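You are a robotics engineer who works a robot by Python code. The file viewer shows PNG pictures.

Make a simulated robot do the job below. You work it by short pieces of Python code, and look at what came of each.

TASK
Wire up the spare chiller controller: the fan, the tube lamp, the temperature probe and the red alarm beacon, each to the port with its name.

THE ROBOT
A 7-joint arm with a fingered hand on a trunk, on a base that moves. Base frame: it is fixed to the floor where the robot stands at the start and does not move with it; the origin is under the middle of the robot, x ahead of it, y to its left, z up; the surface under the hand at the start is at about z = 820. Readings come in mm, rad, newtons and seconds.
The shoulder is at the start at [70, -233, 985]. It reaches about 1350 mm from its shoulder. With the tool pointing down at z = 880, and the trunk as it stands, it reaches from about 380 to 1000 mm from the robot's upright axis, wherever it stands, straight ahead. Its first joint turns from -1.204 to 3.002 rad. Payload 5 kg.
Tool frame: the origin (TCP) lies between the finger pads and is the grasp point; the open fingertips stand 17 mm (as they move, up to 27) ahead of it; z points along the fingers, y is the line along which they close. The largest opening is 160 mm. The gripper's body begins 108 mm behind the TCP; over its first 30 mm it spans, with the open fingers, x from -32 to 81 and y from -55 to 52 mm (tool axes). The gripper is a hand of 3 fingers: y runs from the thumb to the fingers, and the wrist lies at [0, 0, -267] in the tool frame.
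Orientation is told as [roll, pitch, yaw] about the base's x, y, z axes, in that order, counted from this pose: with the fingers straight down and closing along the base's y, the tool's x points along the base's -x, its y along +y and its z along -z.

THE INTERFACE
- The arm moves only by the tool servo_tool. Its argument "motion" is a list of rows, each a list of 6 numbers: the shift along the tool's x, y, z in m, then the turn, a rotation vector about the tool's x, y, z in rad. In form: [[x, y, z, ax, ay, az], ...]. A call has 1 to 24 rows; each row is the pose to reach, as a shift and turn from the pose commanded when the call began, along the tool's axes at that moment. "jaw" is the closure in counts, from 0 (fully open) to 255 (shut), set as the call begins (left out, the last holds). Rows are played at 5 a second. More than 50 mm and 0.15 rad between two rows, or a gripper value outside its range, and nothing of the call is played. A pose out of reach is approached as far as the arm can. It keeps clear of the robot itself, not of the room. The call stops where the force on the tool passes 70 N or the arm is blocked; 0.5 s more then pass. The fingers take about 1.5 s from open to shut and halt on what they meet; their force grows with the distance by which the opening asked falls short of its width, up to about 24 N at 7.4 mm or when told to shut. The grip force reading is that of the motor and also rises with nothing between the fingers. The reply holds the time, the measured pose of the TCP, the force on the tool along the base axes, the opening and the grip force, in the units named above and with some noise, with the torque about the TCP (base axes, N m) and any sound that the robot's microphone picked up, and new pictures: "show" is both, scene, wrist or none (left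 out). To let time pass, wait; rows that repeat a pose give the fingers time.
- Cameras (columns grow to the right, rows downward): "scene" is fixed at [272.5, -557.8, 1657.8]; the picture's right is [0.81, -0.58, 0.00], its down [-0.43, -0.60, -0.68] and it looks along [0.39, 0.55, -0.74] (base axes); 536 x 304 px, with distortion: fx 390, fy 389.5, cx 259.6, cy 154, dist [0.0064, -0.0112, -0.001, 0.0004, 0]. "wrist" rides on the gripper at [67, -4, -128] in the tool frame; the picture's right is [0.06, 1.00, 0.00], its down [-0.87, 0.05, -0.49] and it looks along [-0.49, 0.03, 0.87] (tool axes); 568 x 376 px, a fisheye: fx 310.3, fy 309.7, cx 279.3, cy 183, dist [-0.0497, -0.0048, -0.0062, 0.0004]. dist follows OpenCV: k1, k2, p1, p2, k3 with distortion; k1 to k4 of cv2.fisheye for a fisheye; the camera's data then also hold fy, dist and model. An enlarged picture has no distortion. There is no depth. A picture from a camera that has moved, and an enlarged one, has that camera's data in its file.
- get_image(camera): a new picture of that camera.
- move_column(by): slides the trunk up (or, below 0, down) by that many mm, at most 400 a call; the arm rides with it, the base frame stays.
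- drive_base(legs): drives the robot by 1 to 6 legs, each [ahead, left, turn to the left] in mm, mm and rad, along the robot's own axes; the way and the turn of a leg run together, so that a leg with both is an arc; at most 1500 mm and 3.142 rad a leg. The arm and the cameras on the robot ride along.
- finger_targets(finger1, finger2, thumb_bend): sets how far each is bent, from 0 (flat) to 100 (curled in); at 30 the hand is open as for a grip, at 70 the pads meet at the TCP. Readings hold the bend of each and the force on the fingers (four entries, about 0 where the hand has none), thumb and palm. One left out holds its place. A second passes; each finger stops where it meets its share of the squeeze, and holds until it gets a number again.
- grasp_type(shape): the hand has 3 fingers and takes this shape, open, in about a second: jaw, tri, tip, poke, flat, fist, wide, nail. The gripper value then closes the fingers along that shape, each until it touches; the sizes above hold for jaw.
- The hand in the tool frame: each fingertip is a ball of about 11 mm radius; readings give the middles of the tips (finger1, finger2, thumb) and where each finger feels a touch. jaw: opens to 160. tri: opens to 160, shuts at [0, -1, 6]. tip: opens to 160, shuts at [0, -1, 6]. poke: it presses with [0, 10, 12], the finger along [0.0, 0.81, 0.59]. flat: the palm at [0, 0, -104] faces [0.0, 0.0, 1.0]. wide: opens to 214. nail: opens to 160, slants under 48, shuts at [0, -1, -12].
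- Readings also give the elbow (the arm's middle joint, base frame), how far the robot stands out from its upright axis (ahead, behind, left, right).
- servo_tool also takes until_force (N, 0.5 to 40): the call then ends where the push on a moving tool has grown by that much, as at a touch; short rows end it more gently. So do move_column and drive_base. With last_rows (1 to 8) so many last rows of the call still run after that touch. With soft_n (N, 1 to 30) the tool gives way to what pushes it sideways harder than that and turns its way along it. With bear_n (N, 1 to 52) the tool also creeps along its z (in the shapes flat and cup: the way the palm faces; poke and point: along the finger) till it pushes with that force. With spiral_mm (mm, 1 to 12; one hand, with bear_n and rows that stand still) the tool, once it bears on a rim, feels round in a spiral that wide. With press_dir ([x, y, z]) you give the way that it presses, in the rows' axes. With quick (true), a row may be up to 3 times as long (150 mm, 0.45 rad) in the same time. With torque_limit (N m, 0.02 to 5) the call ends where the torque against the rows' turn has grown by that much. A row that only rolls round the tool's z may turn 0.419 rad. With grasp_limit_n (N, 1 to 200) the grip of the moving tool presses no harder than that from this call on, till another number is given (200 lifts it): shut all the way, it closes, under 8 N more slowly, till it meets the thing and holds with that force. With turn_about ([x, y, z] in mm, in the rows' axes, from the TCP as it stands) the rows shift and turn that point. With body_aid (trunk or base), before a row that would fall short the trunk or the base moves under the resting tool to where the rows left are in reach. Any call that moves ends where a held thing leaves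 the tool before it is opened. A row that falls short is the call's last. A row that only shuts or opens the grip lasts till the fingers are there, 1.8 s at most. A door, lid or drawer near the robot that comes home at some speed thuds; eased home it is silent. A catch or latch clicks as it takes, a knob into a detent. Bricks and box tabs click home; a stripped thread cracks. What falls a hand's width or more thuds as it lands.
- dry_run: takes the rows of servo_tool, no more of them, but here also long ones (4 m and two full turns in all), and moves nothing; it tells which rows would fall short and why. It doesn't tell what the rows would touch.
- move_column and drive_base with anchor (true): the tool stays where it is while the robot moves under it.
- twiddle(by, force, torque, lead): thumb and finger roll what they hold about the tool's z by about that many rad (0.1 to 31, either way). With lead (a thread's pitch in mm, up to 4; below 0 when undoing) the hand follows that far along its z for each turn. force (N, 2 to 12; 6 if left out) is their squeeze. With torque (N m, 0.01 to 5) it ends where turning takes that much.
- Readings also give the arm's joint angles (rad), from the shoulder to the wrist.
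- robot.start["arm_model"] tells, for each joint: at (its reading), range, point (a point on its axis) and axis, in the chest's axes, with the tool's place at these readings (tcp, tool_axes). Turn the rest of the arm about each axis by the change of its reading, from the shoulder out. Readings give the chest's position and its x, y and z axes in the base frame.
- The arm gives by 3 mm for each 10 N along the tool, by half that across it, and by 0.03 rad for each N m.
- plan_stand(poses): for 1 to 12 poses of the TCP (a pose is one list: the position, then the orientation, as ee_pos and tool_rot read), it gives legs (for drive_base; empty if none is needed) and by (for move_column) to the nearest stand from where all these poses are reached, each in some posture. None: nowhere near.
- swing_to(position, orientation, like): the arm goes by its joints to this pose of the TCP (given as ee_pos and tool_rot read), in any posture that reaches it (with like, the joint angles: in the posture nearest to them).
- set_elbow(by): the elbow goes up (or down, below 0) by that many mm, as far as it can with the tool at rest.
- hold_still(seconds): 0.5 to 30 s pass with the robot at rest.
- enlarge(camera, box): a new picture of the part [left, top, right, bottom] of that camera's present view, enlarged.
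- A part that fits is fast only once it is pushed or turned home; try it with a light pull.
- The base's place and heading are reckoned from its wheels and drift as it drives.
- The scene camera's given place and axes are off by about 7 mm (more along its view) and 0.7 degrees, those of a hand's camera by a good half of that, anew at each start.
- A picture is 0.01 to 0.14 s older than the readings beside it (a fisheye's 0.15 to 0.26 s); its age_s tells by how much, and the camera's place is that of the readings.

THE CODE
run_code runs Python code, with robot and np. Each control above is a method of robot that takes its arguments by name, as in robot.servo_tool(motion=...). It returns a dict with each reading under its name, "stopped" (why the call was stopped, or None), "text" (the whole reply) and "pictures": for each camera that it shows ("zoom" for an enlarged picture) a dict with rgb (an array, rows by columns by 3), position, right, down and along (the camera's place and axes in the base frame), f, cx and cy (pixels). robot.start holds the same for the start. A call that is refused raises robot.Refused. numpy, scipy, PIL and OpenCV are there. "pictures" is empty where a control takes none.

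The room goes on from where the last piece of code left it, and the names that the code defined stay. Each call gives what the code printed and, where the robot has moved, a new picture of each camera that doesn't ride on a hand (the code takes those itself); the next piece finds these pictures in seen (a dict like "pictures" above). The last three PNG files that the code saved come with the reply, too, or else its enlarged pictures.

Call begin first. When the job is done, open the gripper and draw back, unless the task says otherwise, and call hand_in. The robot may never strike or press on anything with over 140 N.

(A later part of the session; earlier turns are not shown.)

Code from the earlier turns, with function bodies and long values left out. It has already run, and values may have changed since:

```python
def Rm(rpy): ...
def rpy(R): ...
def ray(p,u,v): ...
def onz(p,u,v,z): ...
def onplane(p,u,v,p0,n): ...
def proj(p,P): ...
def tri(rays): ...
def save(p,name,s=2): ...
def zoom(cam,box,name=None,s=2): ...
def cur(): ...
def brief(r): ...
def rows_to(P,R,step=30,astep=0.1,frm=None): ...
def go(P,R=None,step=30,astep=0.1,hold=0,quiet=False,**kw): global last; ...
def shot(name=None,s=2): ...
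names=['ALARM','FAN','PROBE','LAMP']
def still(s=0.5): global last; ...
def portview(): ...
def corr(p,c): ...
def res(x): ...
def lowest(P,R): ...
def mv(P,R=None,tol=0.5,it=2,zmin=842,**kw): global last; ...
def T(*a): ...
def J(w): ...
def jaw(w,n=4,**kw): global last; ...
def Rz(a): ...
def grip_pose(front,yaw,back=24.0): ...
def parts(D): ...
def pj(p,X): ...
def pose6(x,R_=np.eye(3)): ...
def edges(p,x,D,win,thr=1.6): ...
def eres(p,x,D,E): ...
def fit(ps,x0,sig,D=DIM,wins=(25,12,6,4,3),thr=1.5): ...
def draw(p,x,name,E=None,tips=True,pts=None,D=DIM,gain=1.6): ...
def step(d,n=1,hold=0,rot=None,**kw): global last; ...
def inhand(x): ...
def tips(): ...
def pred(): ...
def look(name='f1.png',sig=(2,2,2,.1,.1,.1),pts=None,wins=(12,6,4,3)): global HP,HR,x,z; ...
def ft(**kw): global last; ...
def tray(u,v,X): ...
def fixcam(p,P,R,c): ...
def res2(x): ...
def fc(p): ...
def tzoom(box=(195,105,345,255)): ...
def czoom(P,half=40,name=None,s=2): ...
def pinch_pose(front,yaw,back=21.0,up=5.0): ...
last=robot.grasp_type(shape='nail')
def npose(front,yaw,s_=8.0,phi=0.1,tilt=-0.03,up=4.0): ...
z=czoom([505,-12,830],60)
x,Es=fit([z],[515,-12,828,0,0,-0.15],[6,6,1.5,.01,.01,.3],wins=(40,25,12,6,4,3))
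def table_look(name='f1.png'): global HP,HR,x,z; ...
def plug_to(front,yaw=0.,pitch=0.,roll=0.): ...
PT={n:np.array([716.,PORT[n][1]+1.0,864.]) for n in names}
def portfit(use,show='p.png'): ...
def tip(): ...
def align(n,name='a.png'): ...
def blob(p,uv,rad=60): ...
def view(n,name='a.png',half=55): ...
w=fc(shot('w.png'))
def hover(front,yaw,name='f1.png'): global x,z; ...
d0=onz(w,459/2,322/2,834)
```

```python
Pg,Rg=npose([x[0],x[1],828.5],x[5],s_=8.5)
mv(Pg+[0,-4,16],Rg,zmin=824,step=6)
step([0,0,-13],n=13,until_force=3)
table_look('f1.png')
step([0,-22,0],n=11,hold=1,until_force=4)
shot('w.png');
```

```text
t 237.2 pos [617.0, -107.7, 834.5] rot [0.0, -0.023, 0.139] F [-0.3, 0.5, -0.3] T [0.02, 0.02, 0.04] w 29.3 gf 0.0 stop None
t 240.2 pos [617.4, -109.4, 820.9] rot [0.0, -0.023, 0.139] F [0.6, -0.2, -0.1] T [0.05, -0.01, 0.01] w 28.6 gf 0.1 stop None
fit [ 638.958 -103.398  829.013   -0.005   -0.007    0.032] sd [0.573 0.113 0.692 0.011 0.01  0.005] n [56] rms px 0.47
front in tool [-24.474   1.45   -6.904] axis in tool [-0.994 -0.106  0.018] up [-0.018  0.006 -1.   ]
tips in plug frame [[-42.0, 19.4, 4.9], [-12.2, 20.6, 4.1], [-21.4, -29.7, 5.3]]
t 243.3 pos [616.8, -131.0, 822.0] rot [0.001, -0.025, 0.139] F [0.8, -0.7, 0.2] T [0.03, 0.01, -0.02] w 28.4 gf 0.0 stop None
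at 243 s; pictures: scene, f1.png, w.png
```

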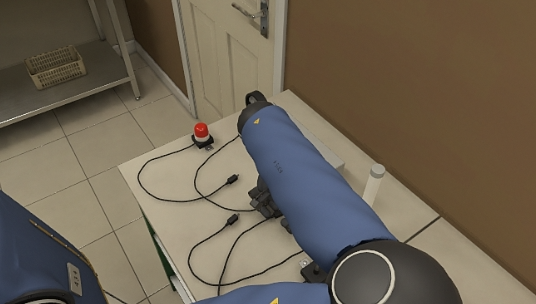

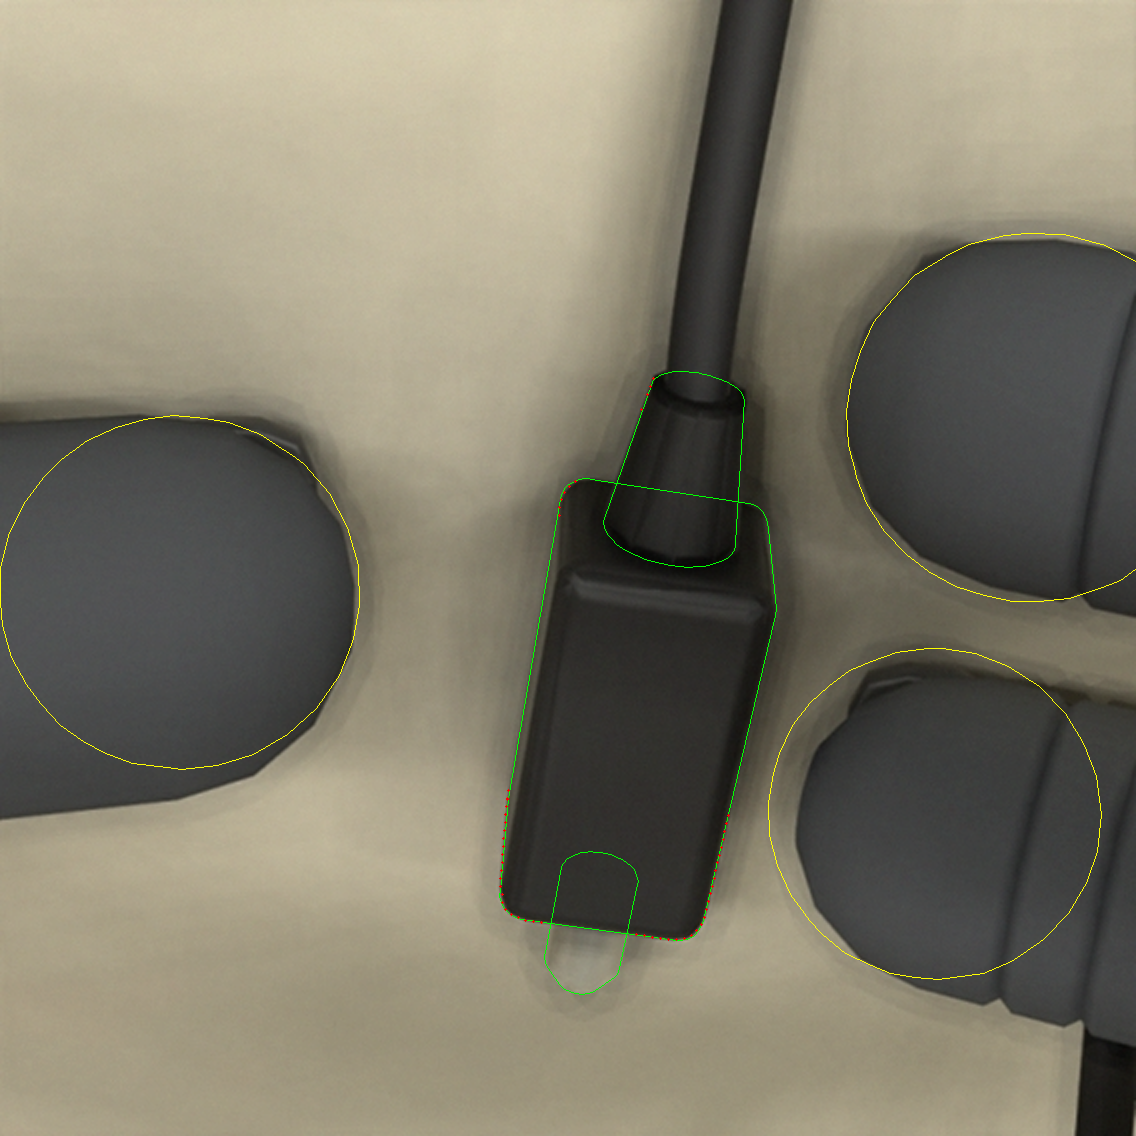

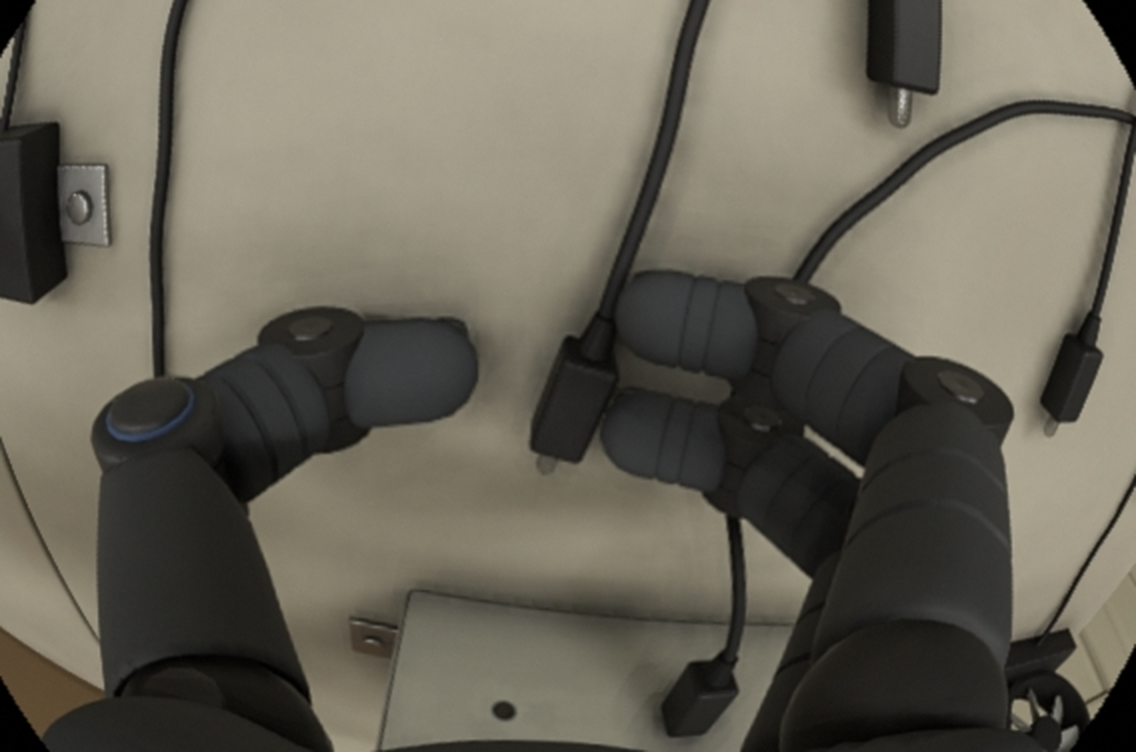

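```python
step([0,3,3],hold=1); still(); z=tzoom()
P,R=cur()
x,Es=fit([z],[640,-126,828.8,0,0,-0.2],[6,6,1.5,.01,.01,.3],wins=(40,25,12,6,4,3)); draw(z,x,'f1.png',Es[0]); inhand(x)
```

```text
t 244.0 pos [616.7, -127.3, 825.2] rot [0.0, -0.025, 0.141] F [-0.1, 0.1, -0.1] T [0.04, 0.0, 0.02] w 28.4 gf 0.0 stop None
fit [ 640.922 -124.223  828.361   -0.002   -0.001   -0.129] sd [0.461 0.086 0.581 0.008 0.01  0.005] n [85] rms px 0.35
front in tool [-24.398  -0.196  -2.701] axis in tool [-0.964 -0.264  0.021] up [-0.022  0.002 -1.   ]
tips in plug frame [[-45.0, 14.0, 8.9], [-16.0, 21.1, 8.1], [-16.9, -31.2, 9.5]]
at 245 s; pictures: scene, f1.png
```

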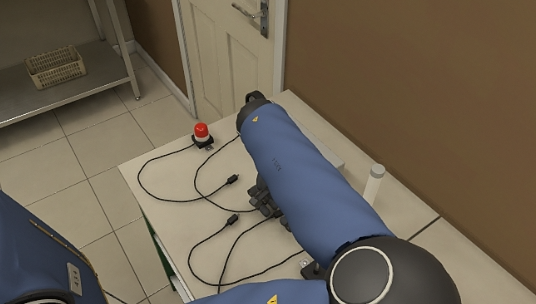

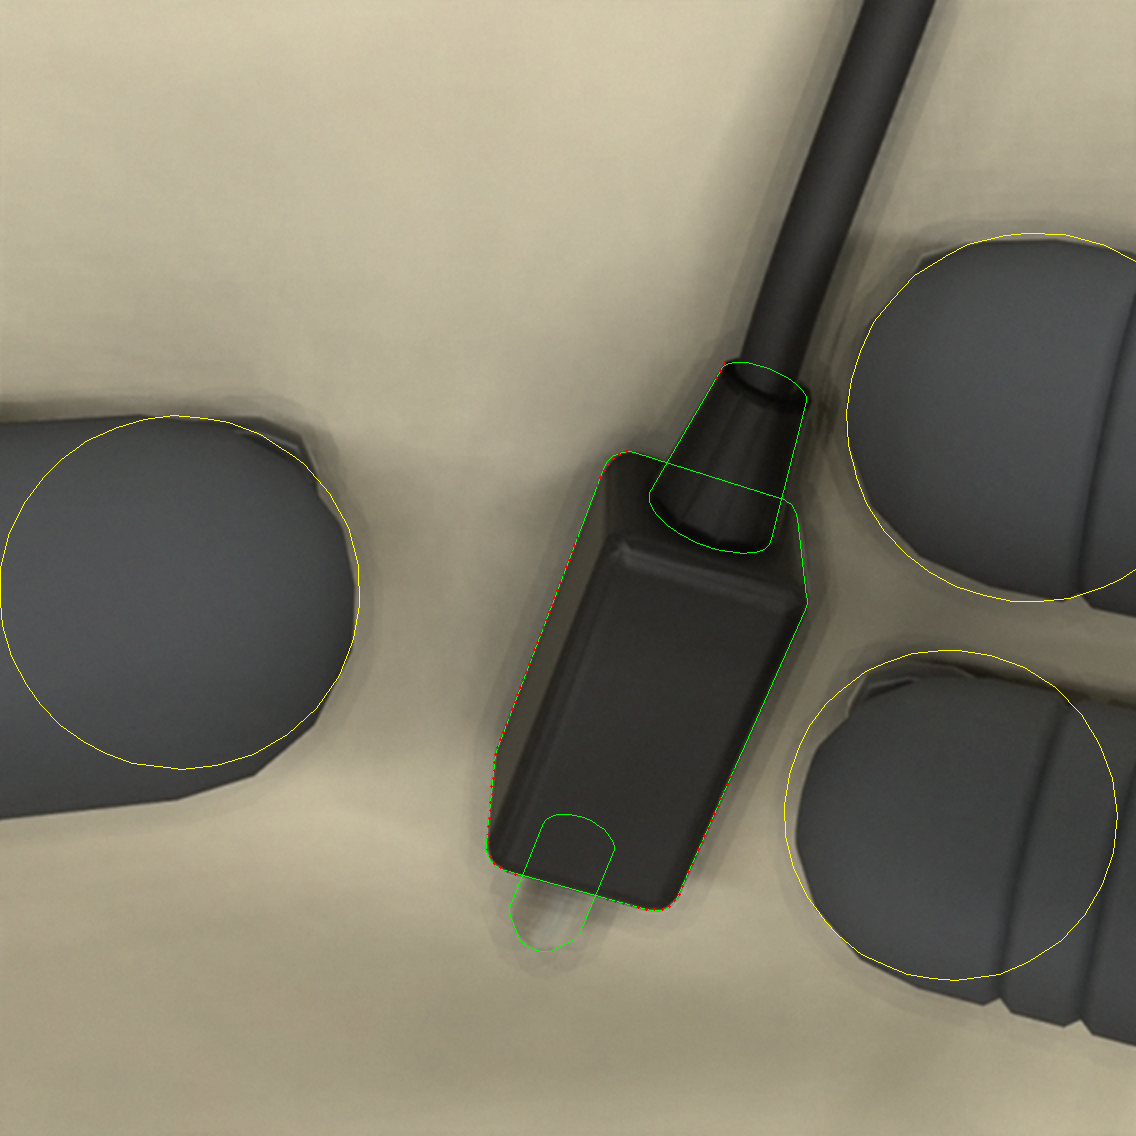

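```python
def trim(s_=8.3):
    """shift that puts the shut front finger s_ behind the plug's face, tips centred"""
    P,R=cur(); p,Rp=pose6(x)
    f=Rp.T@(P+R@np.array([-15,14.,-12])-p); t=Rp.T@(P+R@np.array([0,-16.,-12])-p)
    d=Rp@np.array([-s_-f[0],-(f[1]+t[1])/2,0]); print('shut finger at',f,'trim',d); return np.array([d[0],d[1],0])
def settle(s_=8.3):
    Pg,Rg=npose([x[0],x[1],828.5],x[5],s_=s_-1,tilt=-0.04)
    mv(Pg+[0,0,4.5],Rg,zmin=822,step=6,it=1)
    table_look()
    for i in range(2):
        d=trim(s_)
        if abs(d[0])<0.6 and abs(d[1])<1.3: break
        step(d,hold=1); table_look()
    step([0,0,-10],n=12,until_force=3)
    table_look(); return trim(s_)
d=settle()
```

```text
t 246.5 pos [619.4, -122.2, 825.4] rot [-0.002, -0.043, -0.031] F [-0.9, -0.2, 0.1] T [-0.01, -0.03, 0.01] w 28.5 gf 0.2 stop None
fit [ 639.353 -124.017  828.713    0.006   -0.003   -0.128] sd [0.52  0.075 0.655 0.011 0.011 0.004] n [75] rms px 0.63
front in tool [-20.127  -1.302  -2.448] axis in tool [-0.995 -0.097  0.04 ] up [-0.039 -0.008 -0.999]
tips in plug frame [[-38.0, 23.0, 8.3], [-8.1, 25.1, 9.2], [-18.0, -26.3, 9.8]]
shut finger at [-6.957 14.773  9.221] trim [-1.219  1.046  0.001]
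t 247.4 pos [619.4, -121.7, 826.5] rot [-0.002, -0.043, -0.031] F [0.3, 0.7, 0.5] T [0.02, -0.01, 0.01] w 28.4 gf 0.1 stop None
fit [ 640.868 -124.469  829.117    0.007   -0.003   -0.128] sd [0.432 0.064 0.55  0.007 0.01  0.003] n [84] rms px 0.49
front in tool [-21.636  -2.106  -1.684] axis in tool [-0.995 -0.096  0.039] up [-0.039 -0.008 -0.999]
tips in plug frame [[-39.6, 23.7, 9.1], [-9.3, 26.8, 8.3], [-19.6, -25.6, 10.5]]
shut finger at [-8.559 15.435  9.917] trim [0.284 0.184 0.002]
t 250.3 pos [620.4, -121.4, 818.7] rot [0.0, -0.042, -0.032] F [-0.6, 0.5, 1.5] T [0.07, 0.0, -0.02] w 27.7 gf 0.2 stop stopped in row 9: the force on the tool changed by as much as was asked; the commanded pose now lies on the row's line, as far along as the tool got
   > touch: [[21.4, 17.7, -3.0], -, -]
fit [ 640.443 -124.233  828.041    0.006   -0.004   -0.131] sd [0.473 0.071 0.577 0.008 0.01  0.005] n [67] rms px 0.52
front in tool [-20.498  -2.19   -8.488] axis in tool [-0.994 -0.098  0.038] up [-0.038 -0.006 -0.999]
tips in plug frame [[-37.6, 22.7, 2.3], [-8.3, 25.6, 2.7], [-18.1, -25.5, 3.7]]
shut finger at [-7.195 15.576  3.21 ] trim [-1.083  0.233 -0.003]
at 251 s; pictures: scene, f1.png
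```

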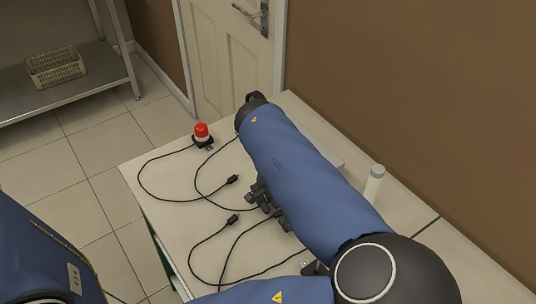

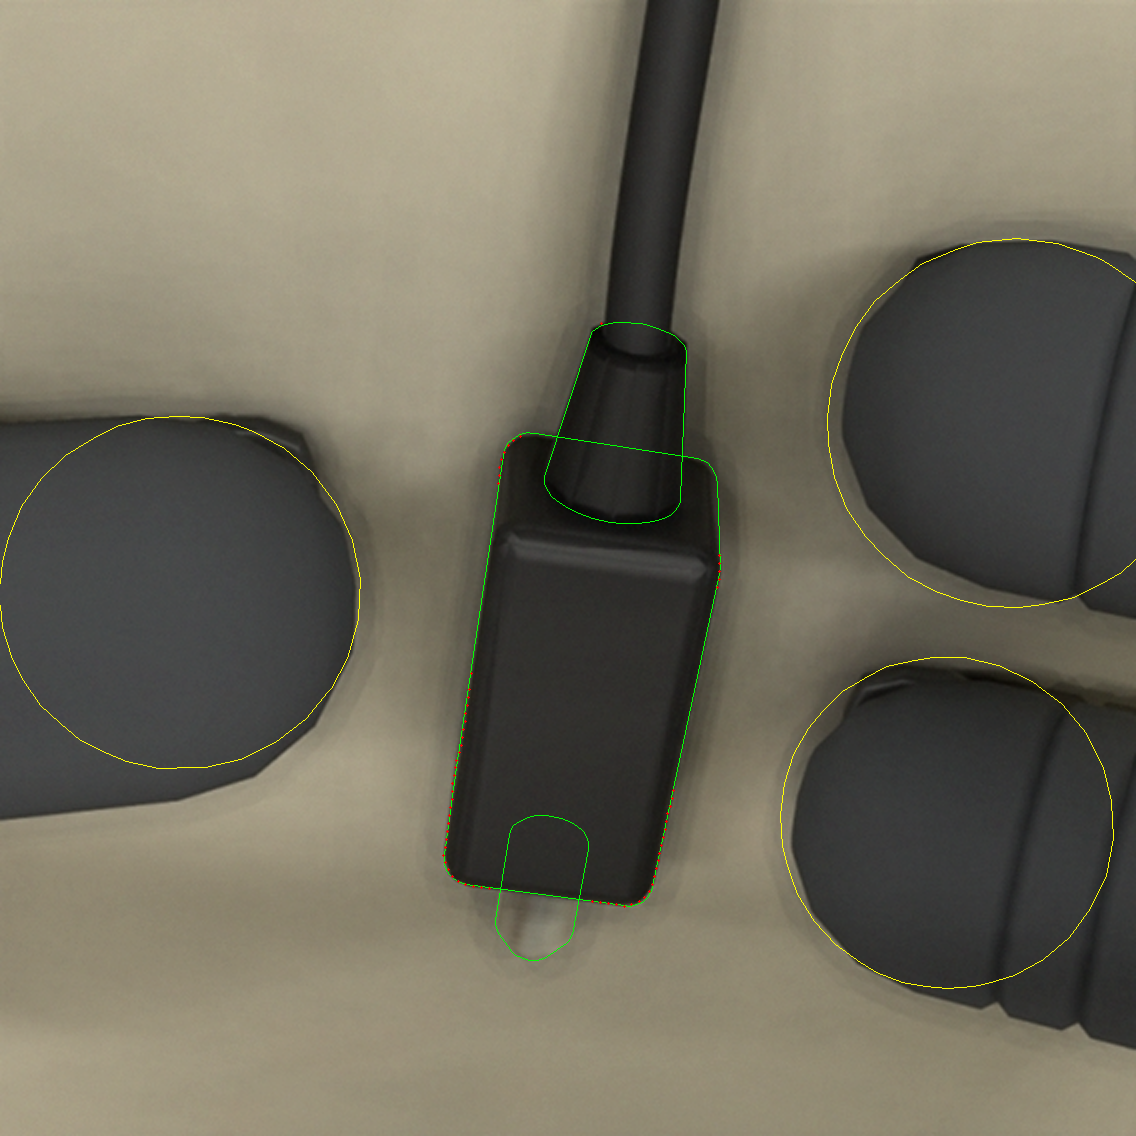

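```python
def pick():
    jaw(0,8,grasp_limit_n=5); brief(last)
    step([0,0,12],n=3,hold=1)
    jaw(0,6,grasp_limit_n=16)
    step([0,0,45],n=5,hold=1)
    look('f1.png',sig=(2,2,2,.1,.05,.1),wins=(20,12,6,4,3))
step([-0.8,0,0],hold=1)
pick(); shot('w.png');
```

```text
t 251.5 pos [618.0, -121.7, 819.6] rot [0.002, -0.044, -0.033] F [0.1, -0.2, -0.3] T [0.05, -0.02, 0.0] w 28.1 gf 0.1 stop None
   > touch: [[21.4, 18.3, -1.1], -, -]
w 6.9 gf 5.0 tips [[14.5, 12.5, -12.3], [-14.6, 14.3, -10.3], [-0.1, -17.0, -13.1]] ff [2.0, 2.8, 0.0, 0.1, 5.2, 0.0] touch [[13.8, 3.7, -9.0], [-13.6, 6.0, -10.7], [-1.3, -7.2, -13.3]] F [-1.0, 1.7, 1.7]
t 254.3 pos [618.1, -121.6, 819.9] rot [0.0, -0.044, -0.033] F [-1.0, 1.7, 1.7] T [0.02, 0.0, 0.02] w 6.9 gf 5.0 stop None
t 255.3 pos [618.8, -120.9, 831.0] rot [0.0, -0.041, -0.031] F [0.0, -0.5, 0.1] T [0.02, 0.04, 0.01] w 7.0 gf 5.2 stop None
   > touch: [[13.9, 3.4, -9.2], [-14.0, 4.9, -11.8], [-1.4, -6.8, -12.1]]
w 5.7 gf 16.4 tips [[15.3, 12.1, -11.9], [-14.6, 14.3, -10.3], [0.7, -15.9, -12.4]] ff [5.5, 7.5, 0.0, 0.0, 14.0, 0.0] touch [[13.3, 3.9, -9.0], [-14.8, 5.5, -12.1], [-1.8, -6.8, -10.6]] F [-0.1, 0.0, 0.5]
t 258.2 pos [616.6, -120.9, 874.6] rot [-0.001, -0.044, -0.031] F [0.9, -0.7, -0.3] T [0.01, 0.03, -0.02] w 5.7 gf 15.5 stop None
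   > touch: [[14.0, 4.2, -8.5], [-13.5, 6.0, -12.3], [-1.9, -7.4, -10.6]]
fit [ 638.831 -124.217  884.31    -0.063   -0.037   -0.112] sd [0.525 0.089 0.462 0.013 0.036 0.004] n [74] rms px 0.55
front in tool [-22.828  -2.632  -8.712] axis in tool [-0.997 -0.081  0.007] up [-0.012  0.064 -0.998]
tips in plug frame [[-39.2, 11.4, 3.7], [-9.6, 16.1, 2.6], [-22.4, -15.3, 2.5]]
w 5.7 gf 15.9 ff [5.5, 7.4, 0.0, 0.0, 13.9, 0.0] tips [[15.3, 12.1, -11.9], [-14.6, 14.3, -10.3], [0.7, -15.9, -12.4]]
at 259 s; pictures: scene, f1.png, w.png
```

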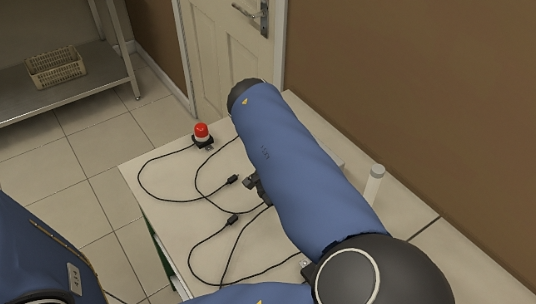

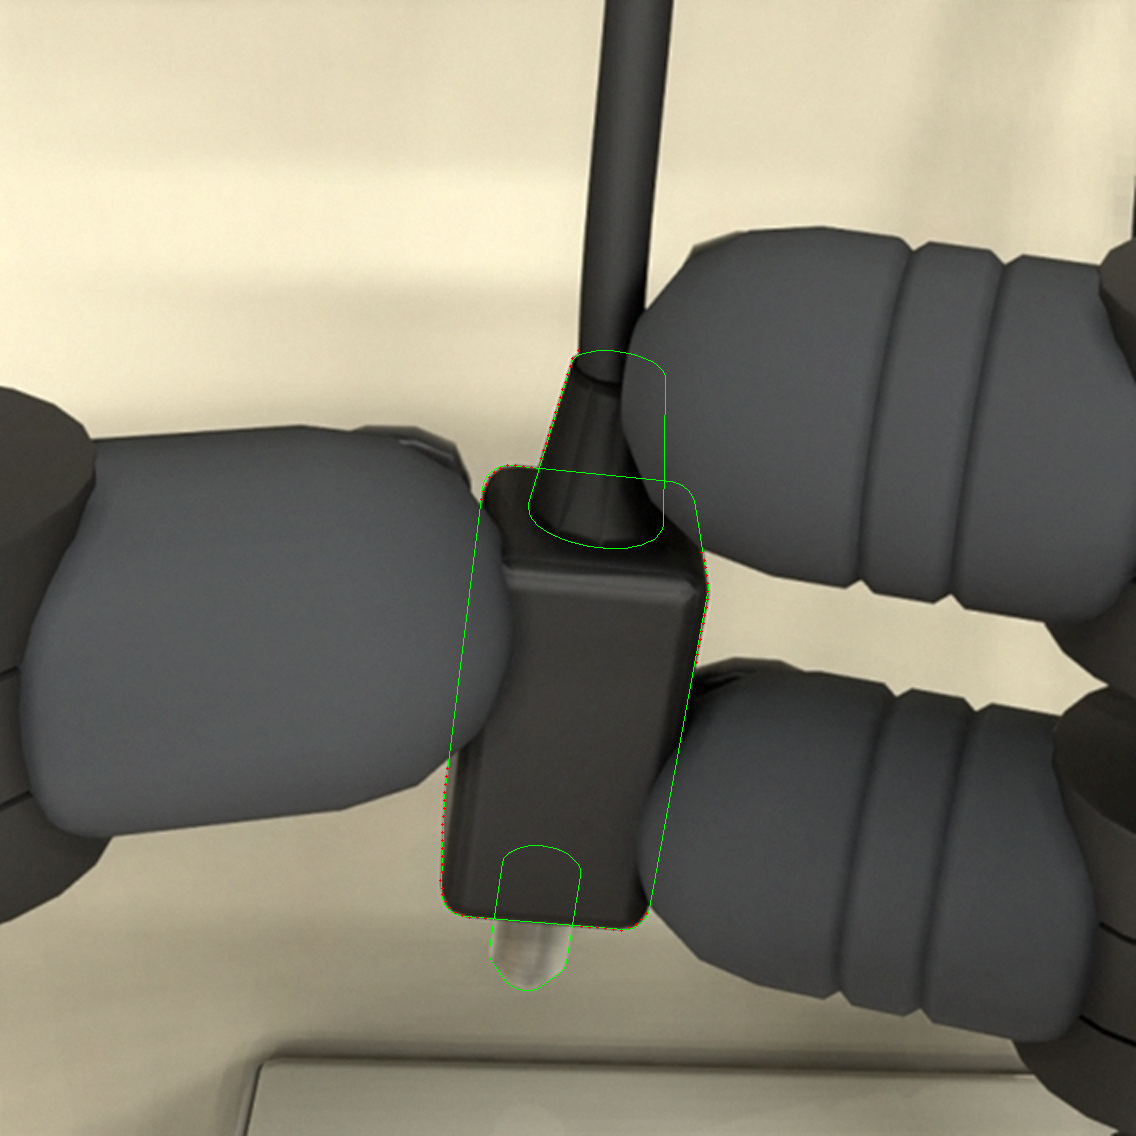

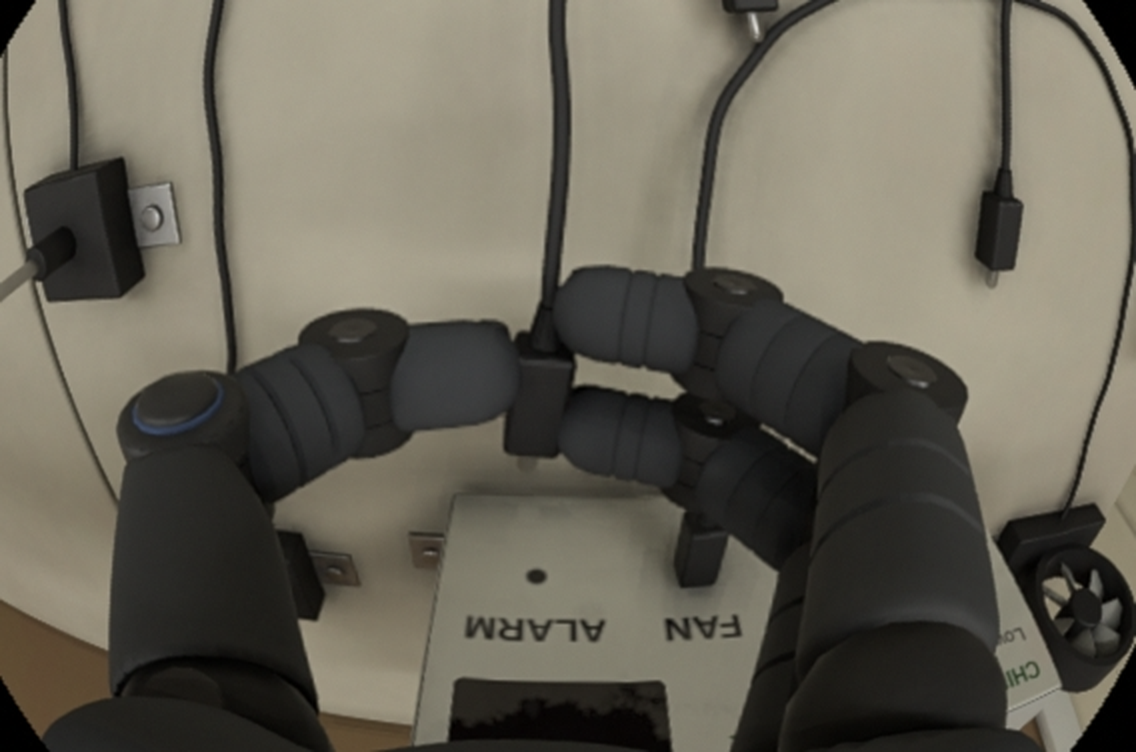

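```python
for k,n in enumerate(names): PT[n]=np.array([716,-67.7+56.57*(k-1),866.3])
def bring(n,roll):
    p=pred()[:3]
    P,R=plug_to([p[0],p[1],912]); mv(P,R,step=15,zmin=860,it=0)
    P,R=plug_to(PT[n]+[-55,0,46],roll=roll); mv(P,R,step=15,astep=0.05,zmin=860,it=0); tips()
    P,R=plug_to(PT[n]+[-32,0,0],roll=roll); mv(P,R,step=8,zmin=840,it=1)
    X=align(n,'a.png'); return X
X=bring('PROBE',-0.3); shot('w.png');
```

```text
t 259.7 pos [617.1, -122.8, 903.1] rot [-0.003, -0.006, 0.077] F [0.1, 0.0, 0.0] T [0.02, -0.03, 0.03] w 5.7 gf 16.3 stop None
t 261.9 pos [639.0, -14.1, 904.7] rot [-0.295, 0.019, 0.08] F [-0.2, 0.9, -0.4] T [-0.03, -0.04, 0.02] w 5.6 gf 15.8 stop None
w 5.6 gf 15.8 ff [5.4, 7.6, 0.1, 0.0, 13.8, 0.0] tips [[14.6, 11.0, -10.9], [-14.6, 14.3, -10.3], [0.7, -15.9, -12.4]]
t 264.6 pos [661.7, -13.3, 858.4] rot [-0.305, 0.02, 0.077] F [0.1, 0.0, -0.1] T [0.01, -0.03, -0.01] w 5.6 gf 16.2 stop None
port [716.    -11.677 867.36 ] tip [693.929 -11.348 867.02 ] diff [22.071 -0.329  0.34 ] F [-0.24, -0.1, -0.6]
at 265 s; pictures: scene, a.png, w.png
```

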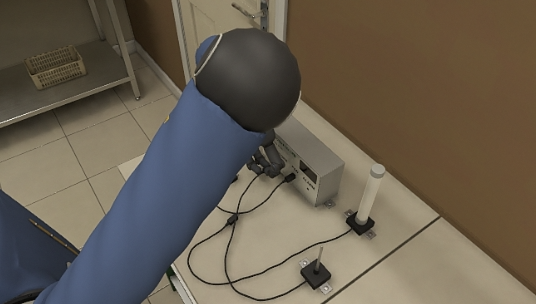

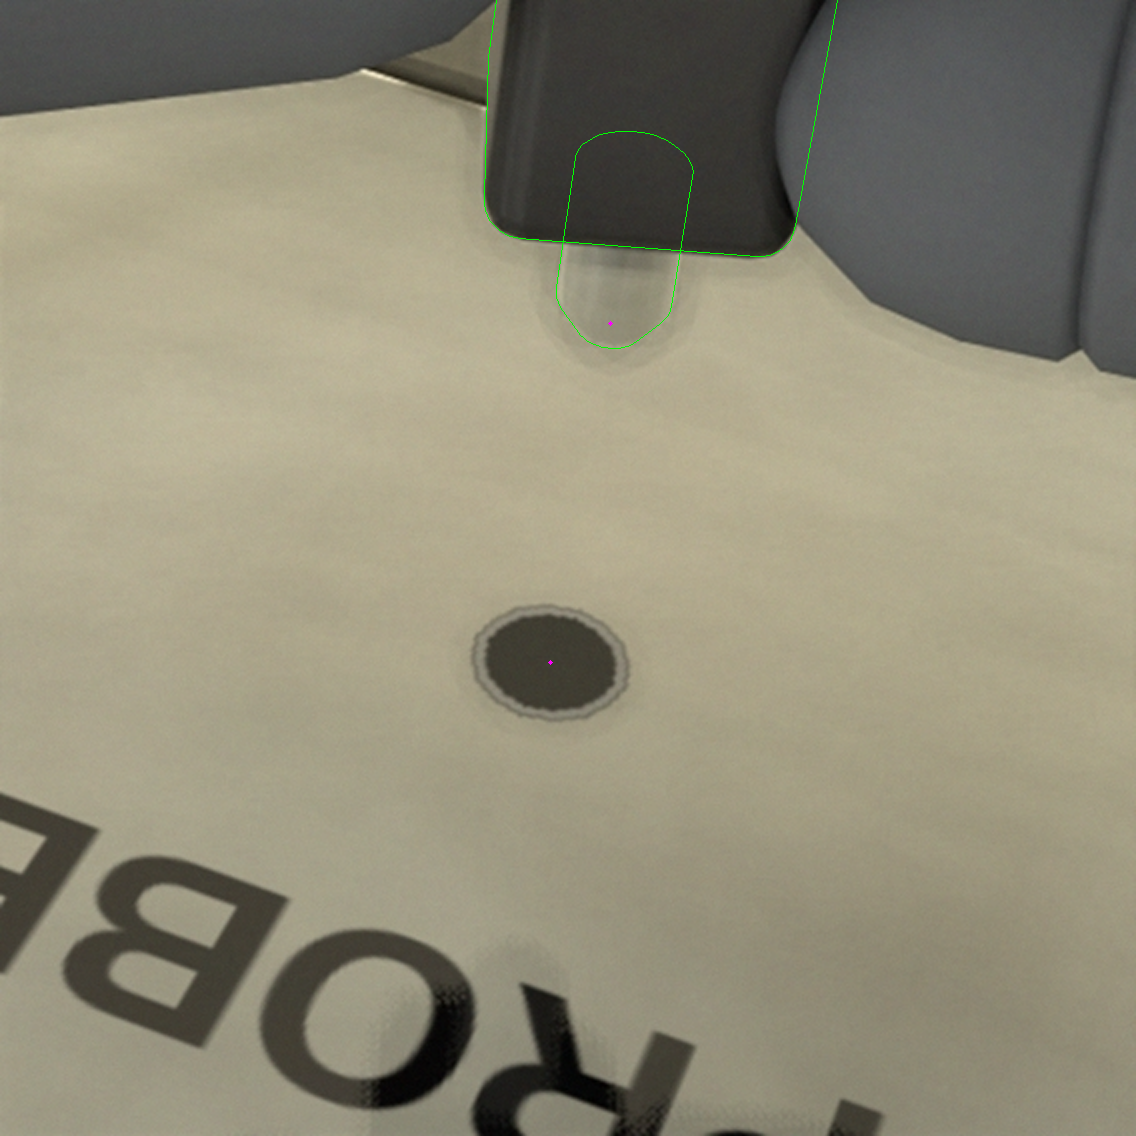

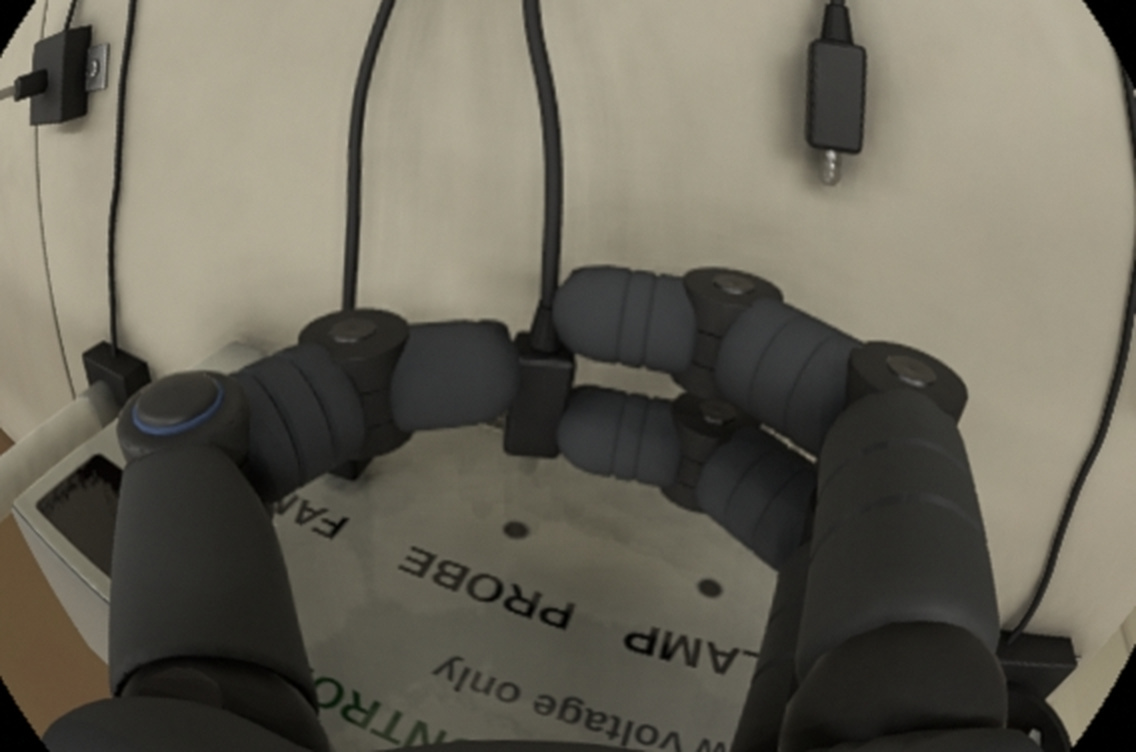

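```python
def close_in(n,X):
    d=X-tip(); step([d[0]-6.5,d[1],d[2]],n=8,hold=2,until_force=4)
    X=align(n,'a.png')
    for i in range(3):
        d=X-tip()
        if np.hypot(d[1],d[2])<0.7: break
        step([0,d[1]*.8,d[2]*.8],hold=2); X=align(n,'a.png')
    return X
X=close_in('PROBE',X)
zoom('scene',[200,130,330,240],'z1.png');
```

```text
t 267.2 pos [676.7, -12.4, 858.1] rot [-0.305, 0.02, 0.077] F [-1.2, 0.0, -0.7] T [0.0, 0.02, 0.02] w 5.6 gf 15.7 stop None
   > touch: [[14.1, 4.1, -7.5], [-14.2, 5.8, -11.9], [-2.3, -6.9, -10.6]]
port [716.    -11.154 865.403] tip [708.929 -10.348 866.82 ] diff [ 7.071 -0.807 -1.416] F [-0.03, -0.37, -0.61]
t 268.4 pos [676.9, -12.6, 857.8] rot [-0.305, 0.02, 0.077] F [-0.9, 0.0, -0.1] T [0.01, 0.03, 0.0] w 5.6 gf 16.5 stop None
   > touch: [[14.8, 3.9, -8.2], [-13.3, 5.9, -11.3], [-1.7, -6.7, -11.0]]
port [716.    -11.241 865.276] tip [709.129 -10.948 866.22 ] diff [ 6.871 -0.293 -0.944] F [-0.1, 0.49, -0.06]
t 269.6 pos [676.9, -12.7, 856.8] rot [-0.305, 0.02, 0.077] F [-0.6, -0.2, -0.5] T [0.0, -0.02, -0.03] w 5.6 gf 16.4 stop None
   > touch: [[15.1, 4.5, -7.8], [-14.1, 7.0, -11.9], [-1.7, -6.7, -10.8]]
port [716.    -10.822 865.843] tip [709.129 -10.848 865.52 ] diff [6.871 0.026 0.323] F [0.24, -0.09, -0.05]
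at 270 s; pictures: scene, a.png, z1.png
```

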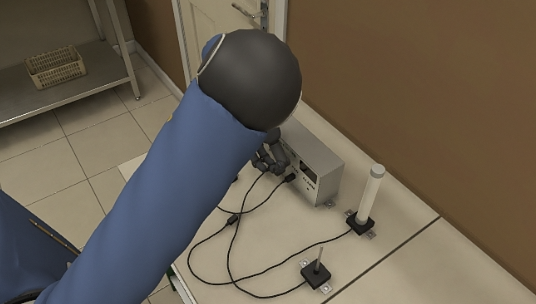

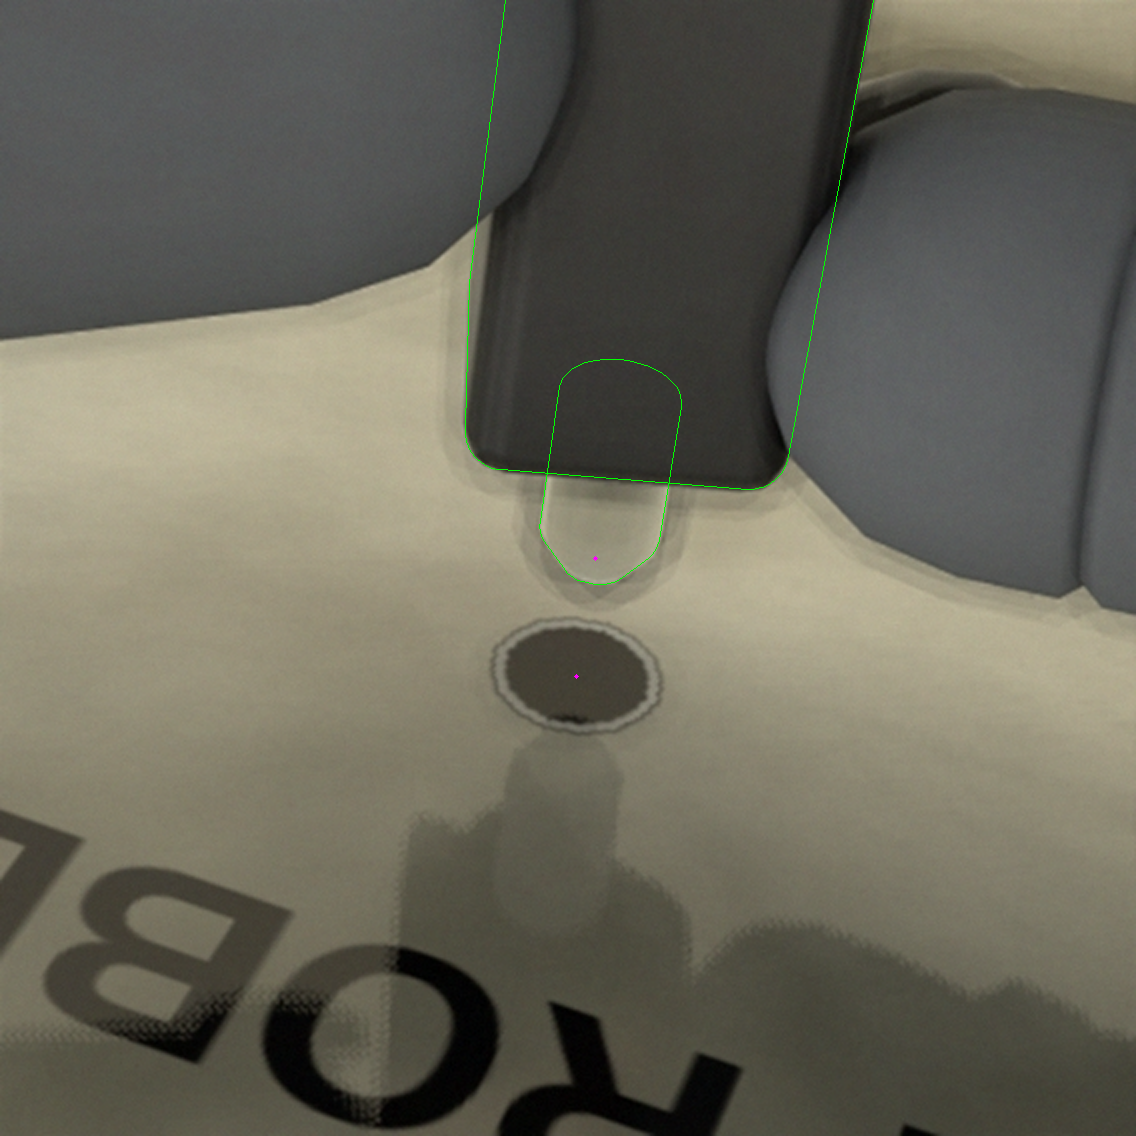

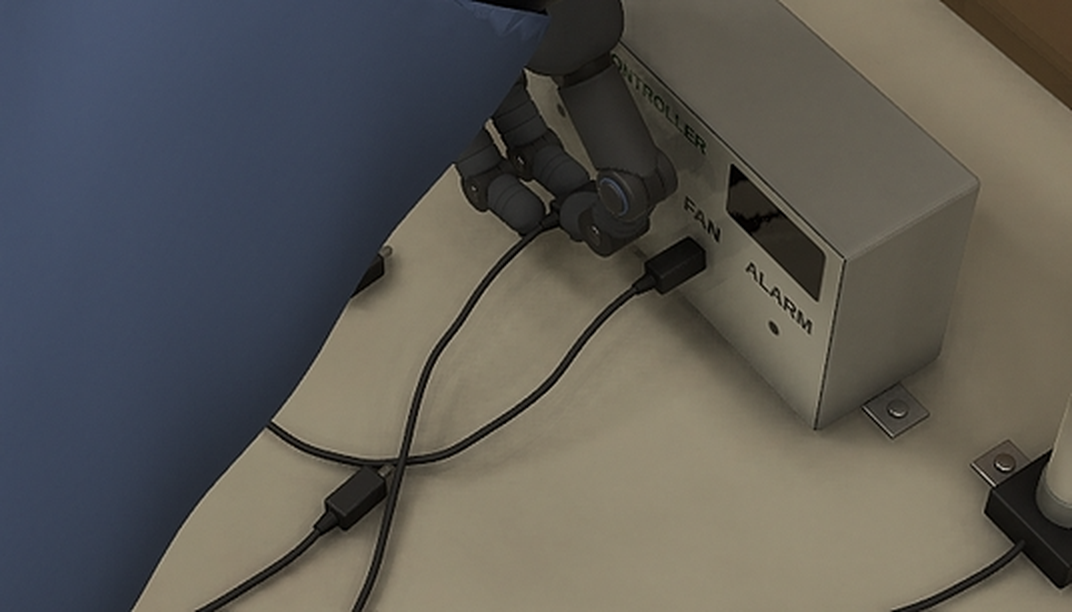

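```python
step([0,0.3,1.4],hold=2); X=align('PROBE','a.png')
```

```text
t 270.8 pos [677.4, -14.1, 857.1] rot [-0.305, 0.02, 0.077] F [0.5, -0.4, -0.2] T [0.03, 0.0, -0.02] w 5.6 gf 16.3 stop None
   > touch: [[14.1, 4.7, -8.6], [-13.8, 5.0, -12.0], [-1.1, -6.8, -10.3]]
port [716.    -12.221 866.553] tip [709.629 -12.248 865.72 ] diff [6.371 0.027 0.833] F [-0.11, 0.26, -0.25]
at 271 s; pictures: scene, a.png
```

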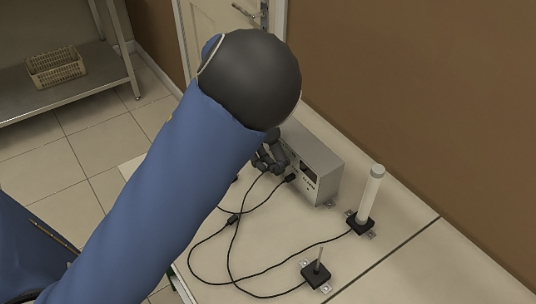

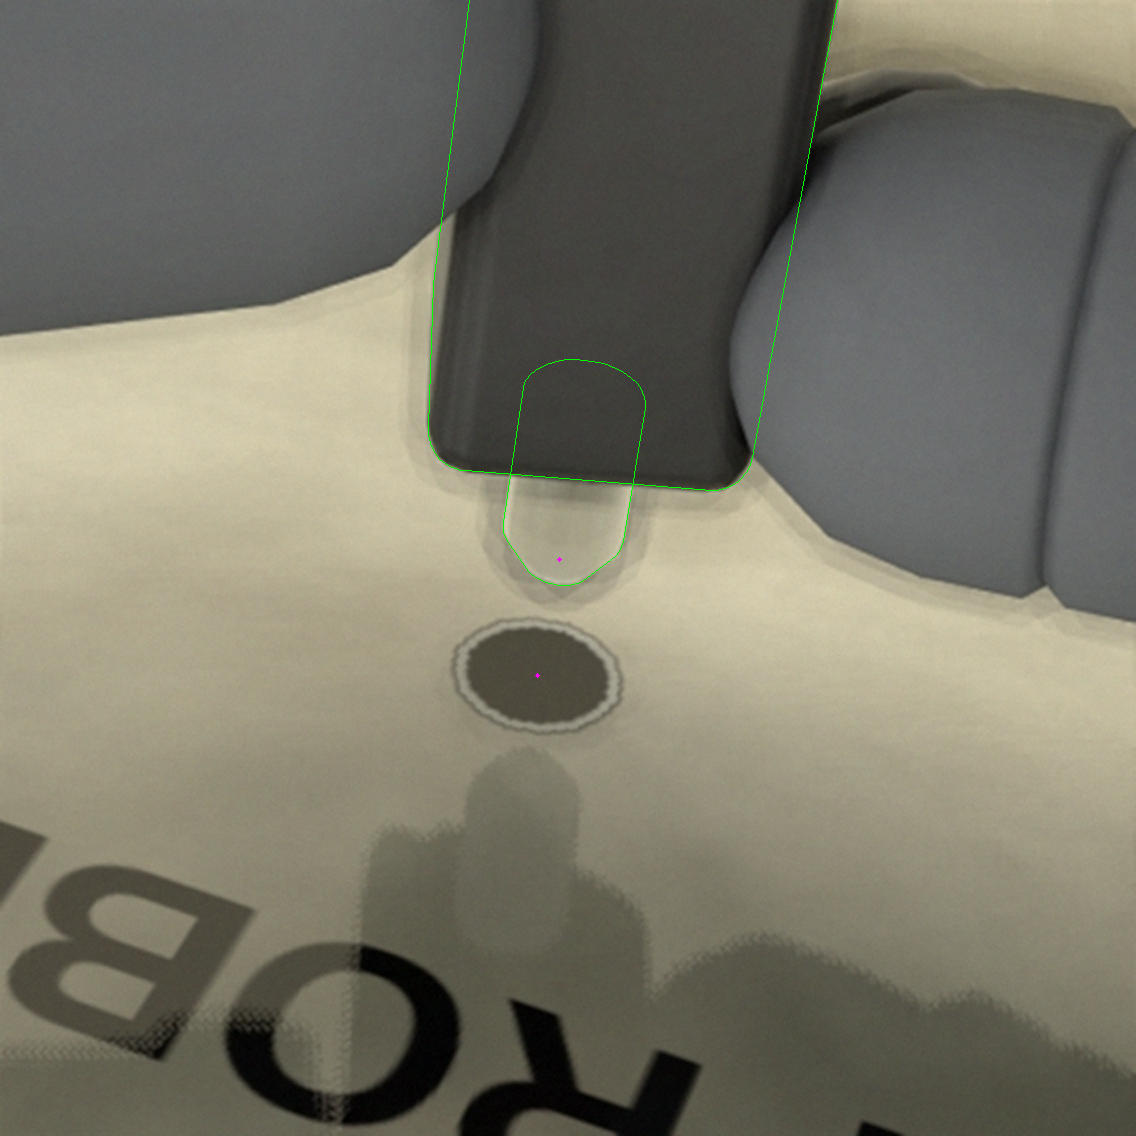

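```python
step([16,0.1,0.6],n=16,until_force=6)
view('PROBE');
```

```text
t 274.2 pos [686.7, -11.6, 857.2] rot [-0.305, 0.019, 0.077] F [1.0, -1.5, -0.7] T [0.04, -0.04, -0.04] w 5.6 gf 15.9 stop stopped in row 12: the force on the tool changed by as much as was asked; the commanded pose now lies on the row's line, as far along as the tool got
   > touch: [[14.3, 3.5, -7.6], [-13.2, 5.4, -11.6], [-1.9, -8.6, -10.2]]
front [709.621  -9.726 865.865] F [1.1, -1.53, 0.3] T [-0.01, -0.02, -0.03]
w 5.6 gf 16.5 ff [5.5, 7.1, 0.1, 0.0, 15.5, 0.1] tips [[14.6, 11.0, -10.9], [-14.9, 13.6, -12.1], [0.7, -15.9, -12.4]]
touch [[14.2, 3.9, -8.1], [-13.6, 5.6, -12.9], [-2.4, -7.7, -10.0]]
at 275 s; pictures: scene, a.png
```

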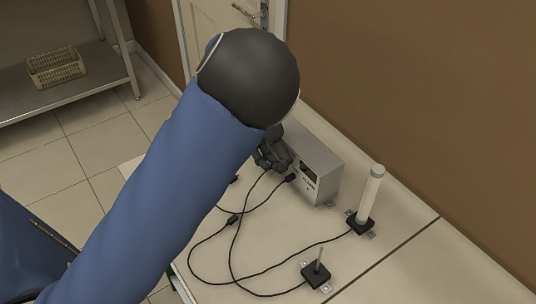

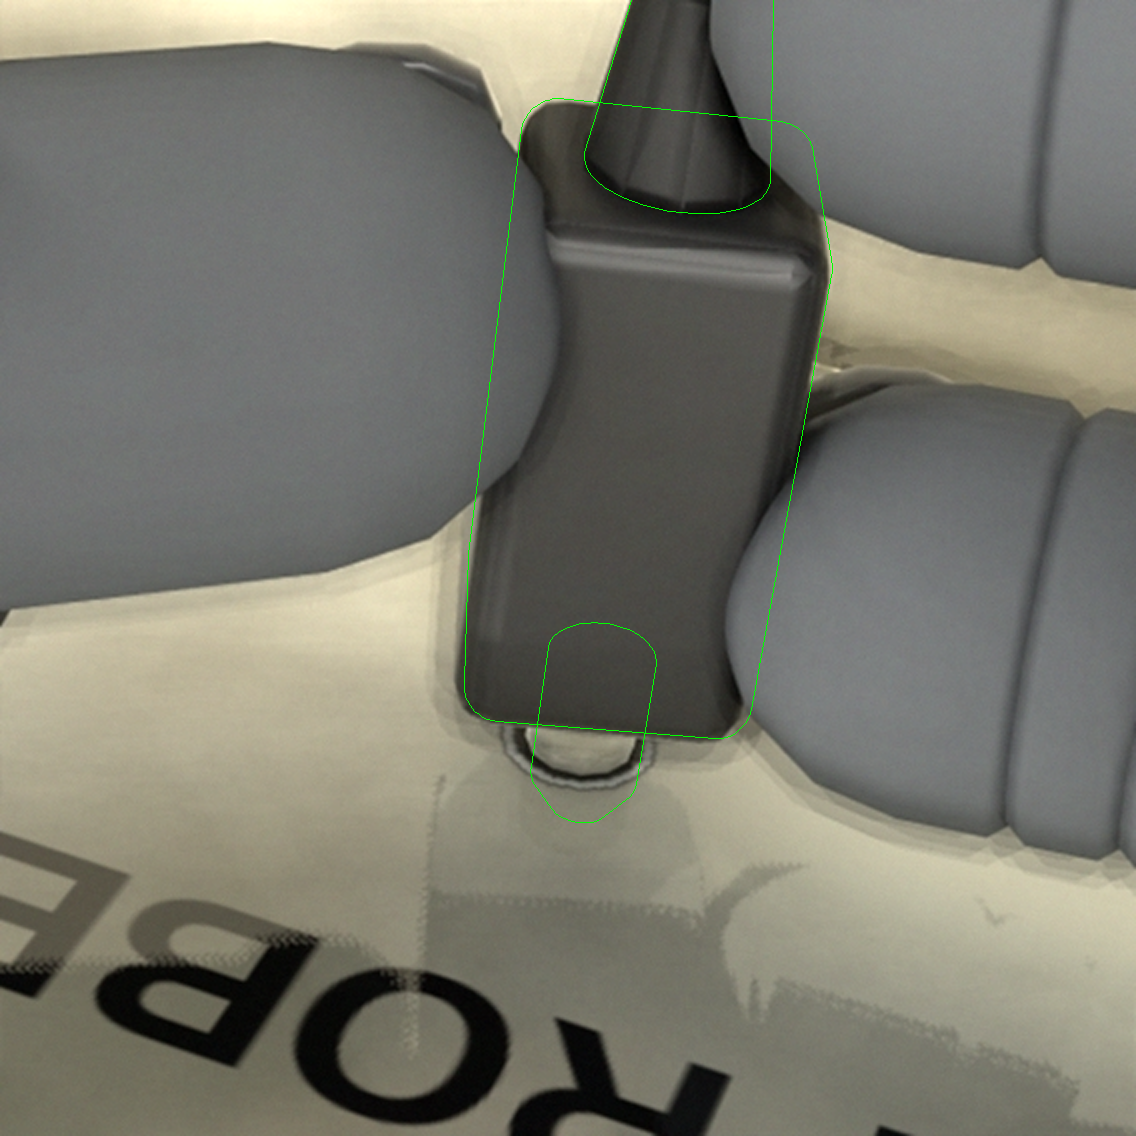

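```python
step([13,-0.4,0],n=17,until_force=16)
view('PROBE');
```

```text
t 278.7 pos [692.9, -12.6, 858.0] rot [-0.304, 0.014, 0.085] F [-5.3, -3.6, 0.5] T [0.02, -0.08, 0.05] w 5.7 gf 15.7 stop stopped in row 17: the force on the tool changed by as much as was asked; the commanded pose now lies on the row's line, as far along as the tool got
   > touch: [[14.9, 4.1, -9.2], [-16.8, 6.7, -11.4], [-2.0, -8.5, -10.4]]
   > heard: snap
front [715.763 -10.355 866.88 ] F [-5.02, -3.16, 0.09] T [0.02, -0.09, 0.01]
w 5.6 gf 16.2 ff [5.3, 9.1, 0.1, 0.0, 16.4, 0.0] tips [[14.6, 11.0, -10.9], [-14.9, 13.6, -12.1], [0.3, -17.6, -12.9]]
touch [[15.0, 4.0, -8.8], [-16.4, 7.5, -12.2], [-2.0, -7.9, -9.7]]
at 279 s; pictures: scene, a.png
```

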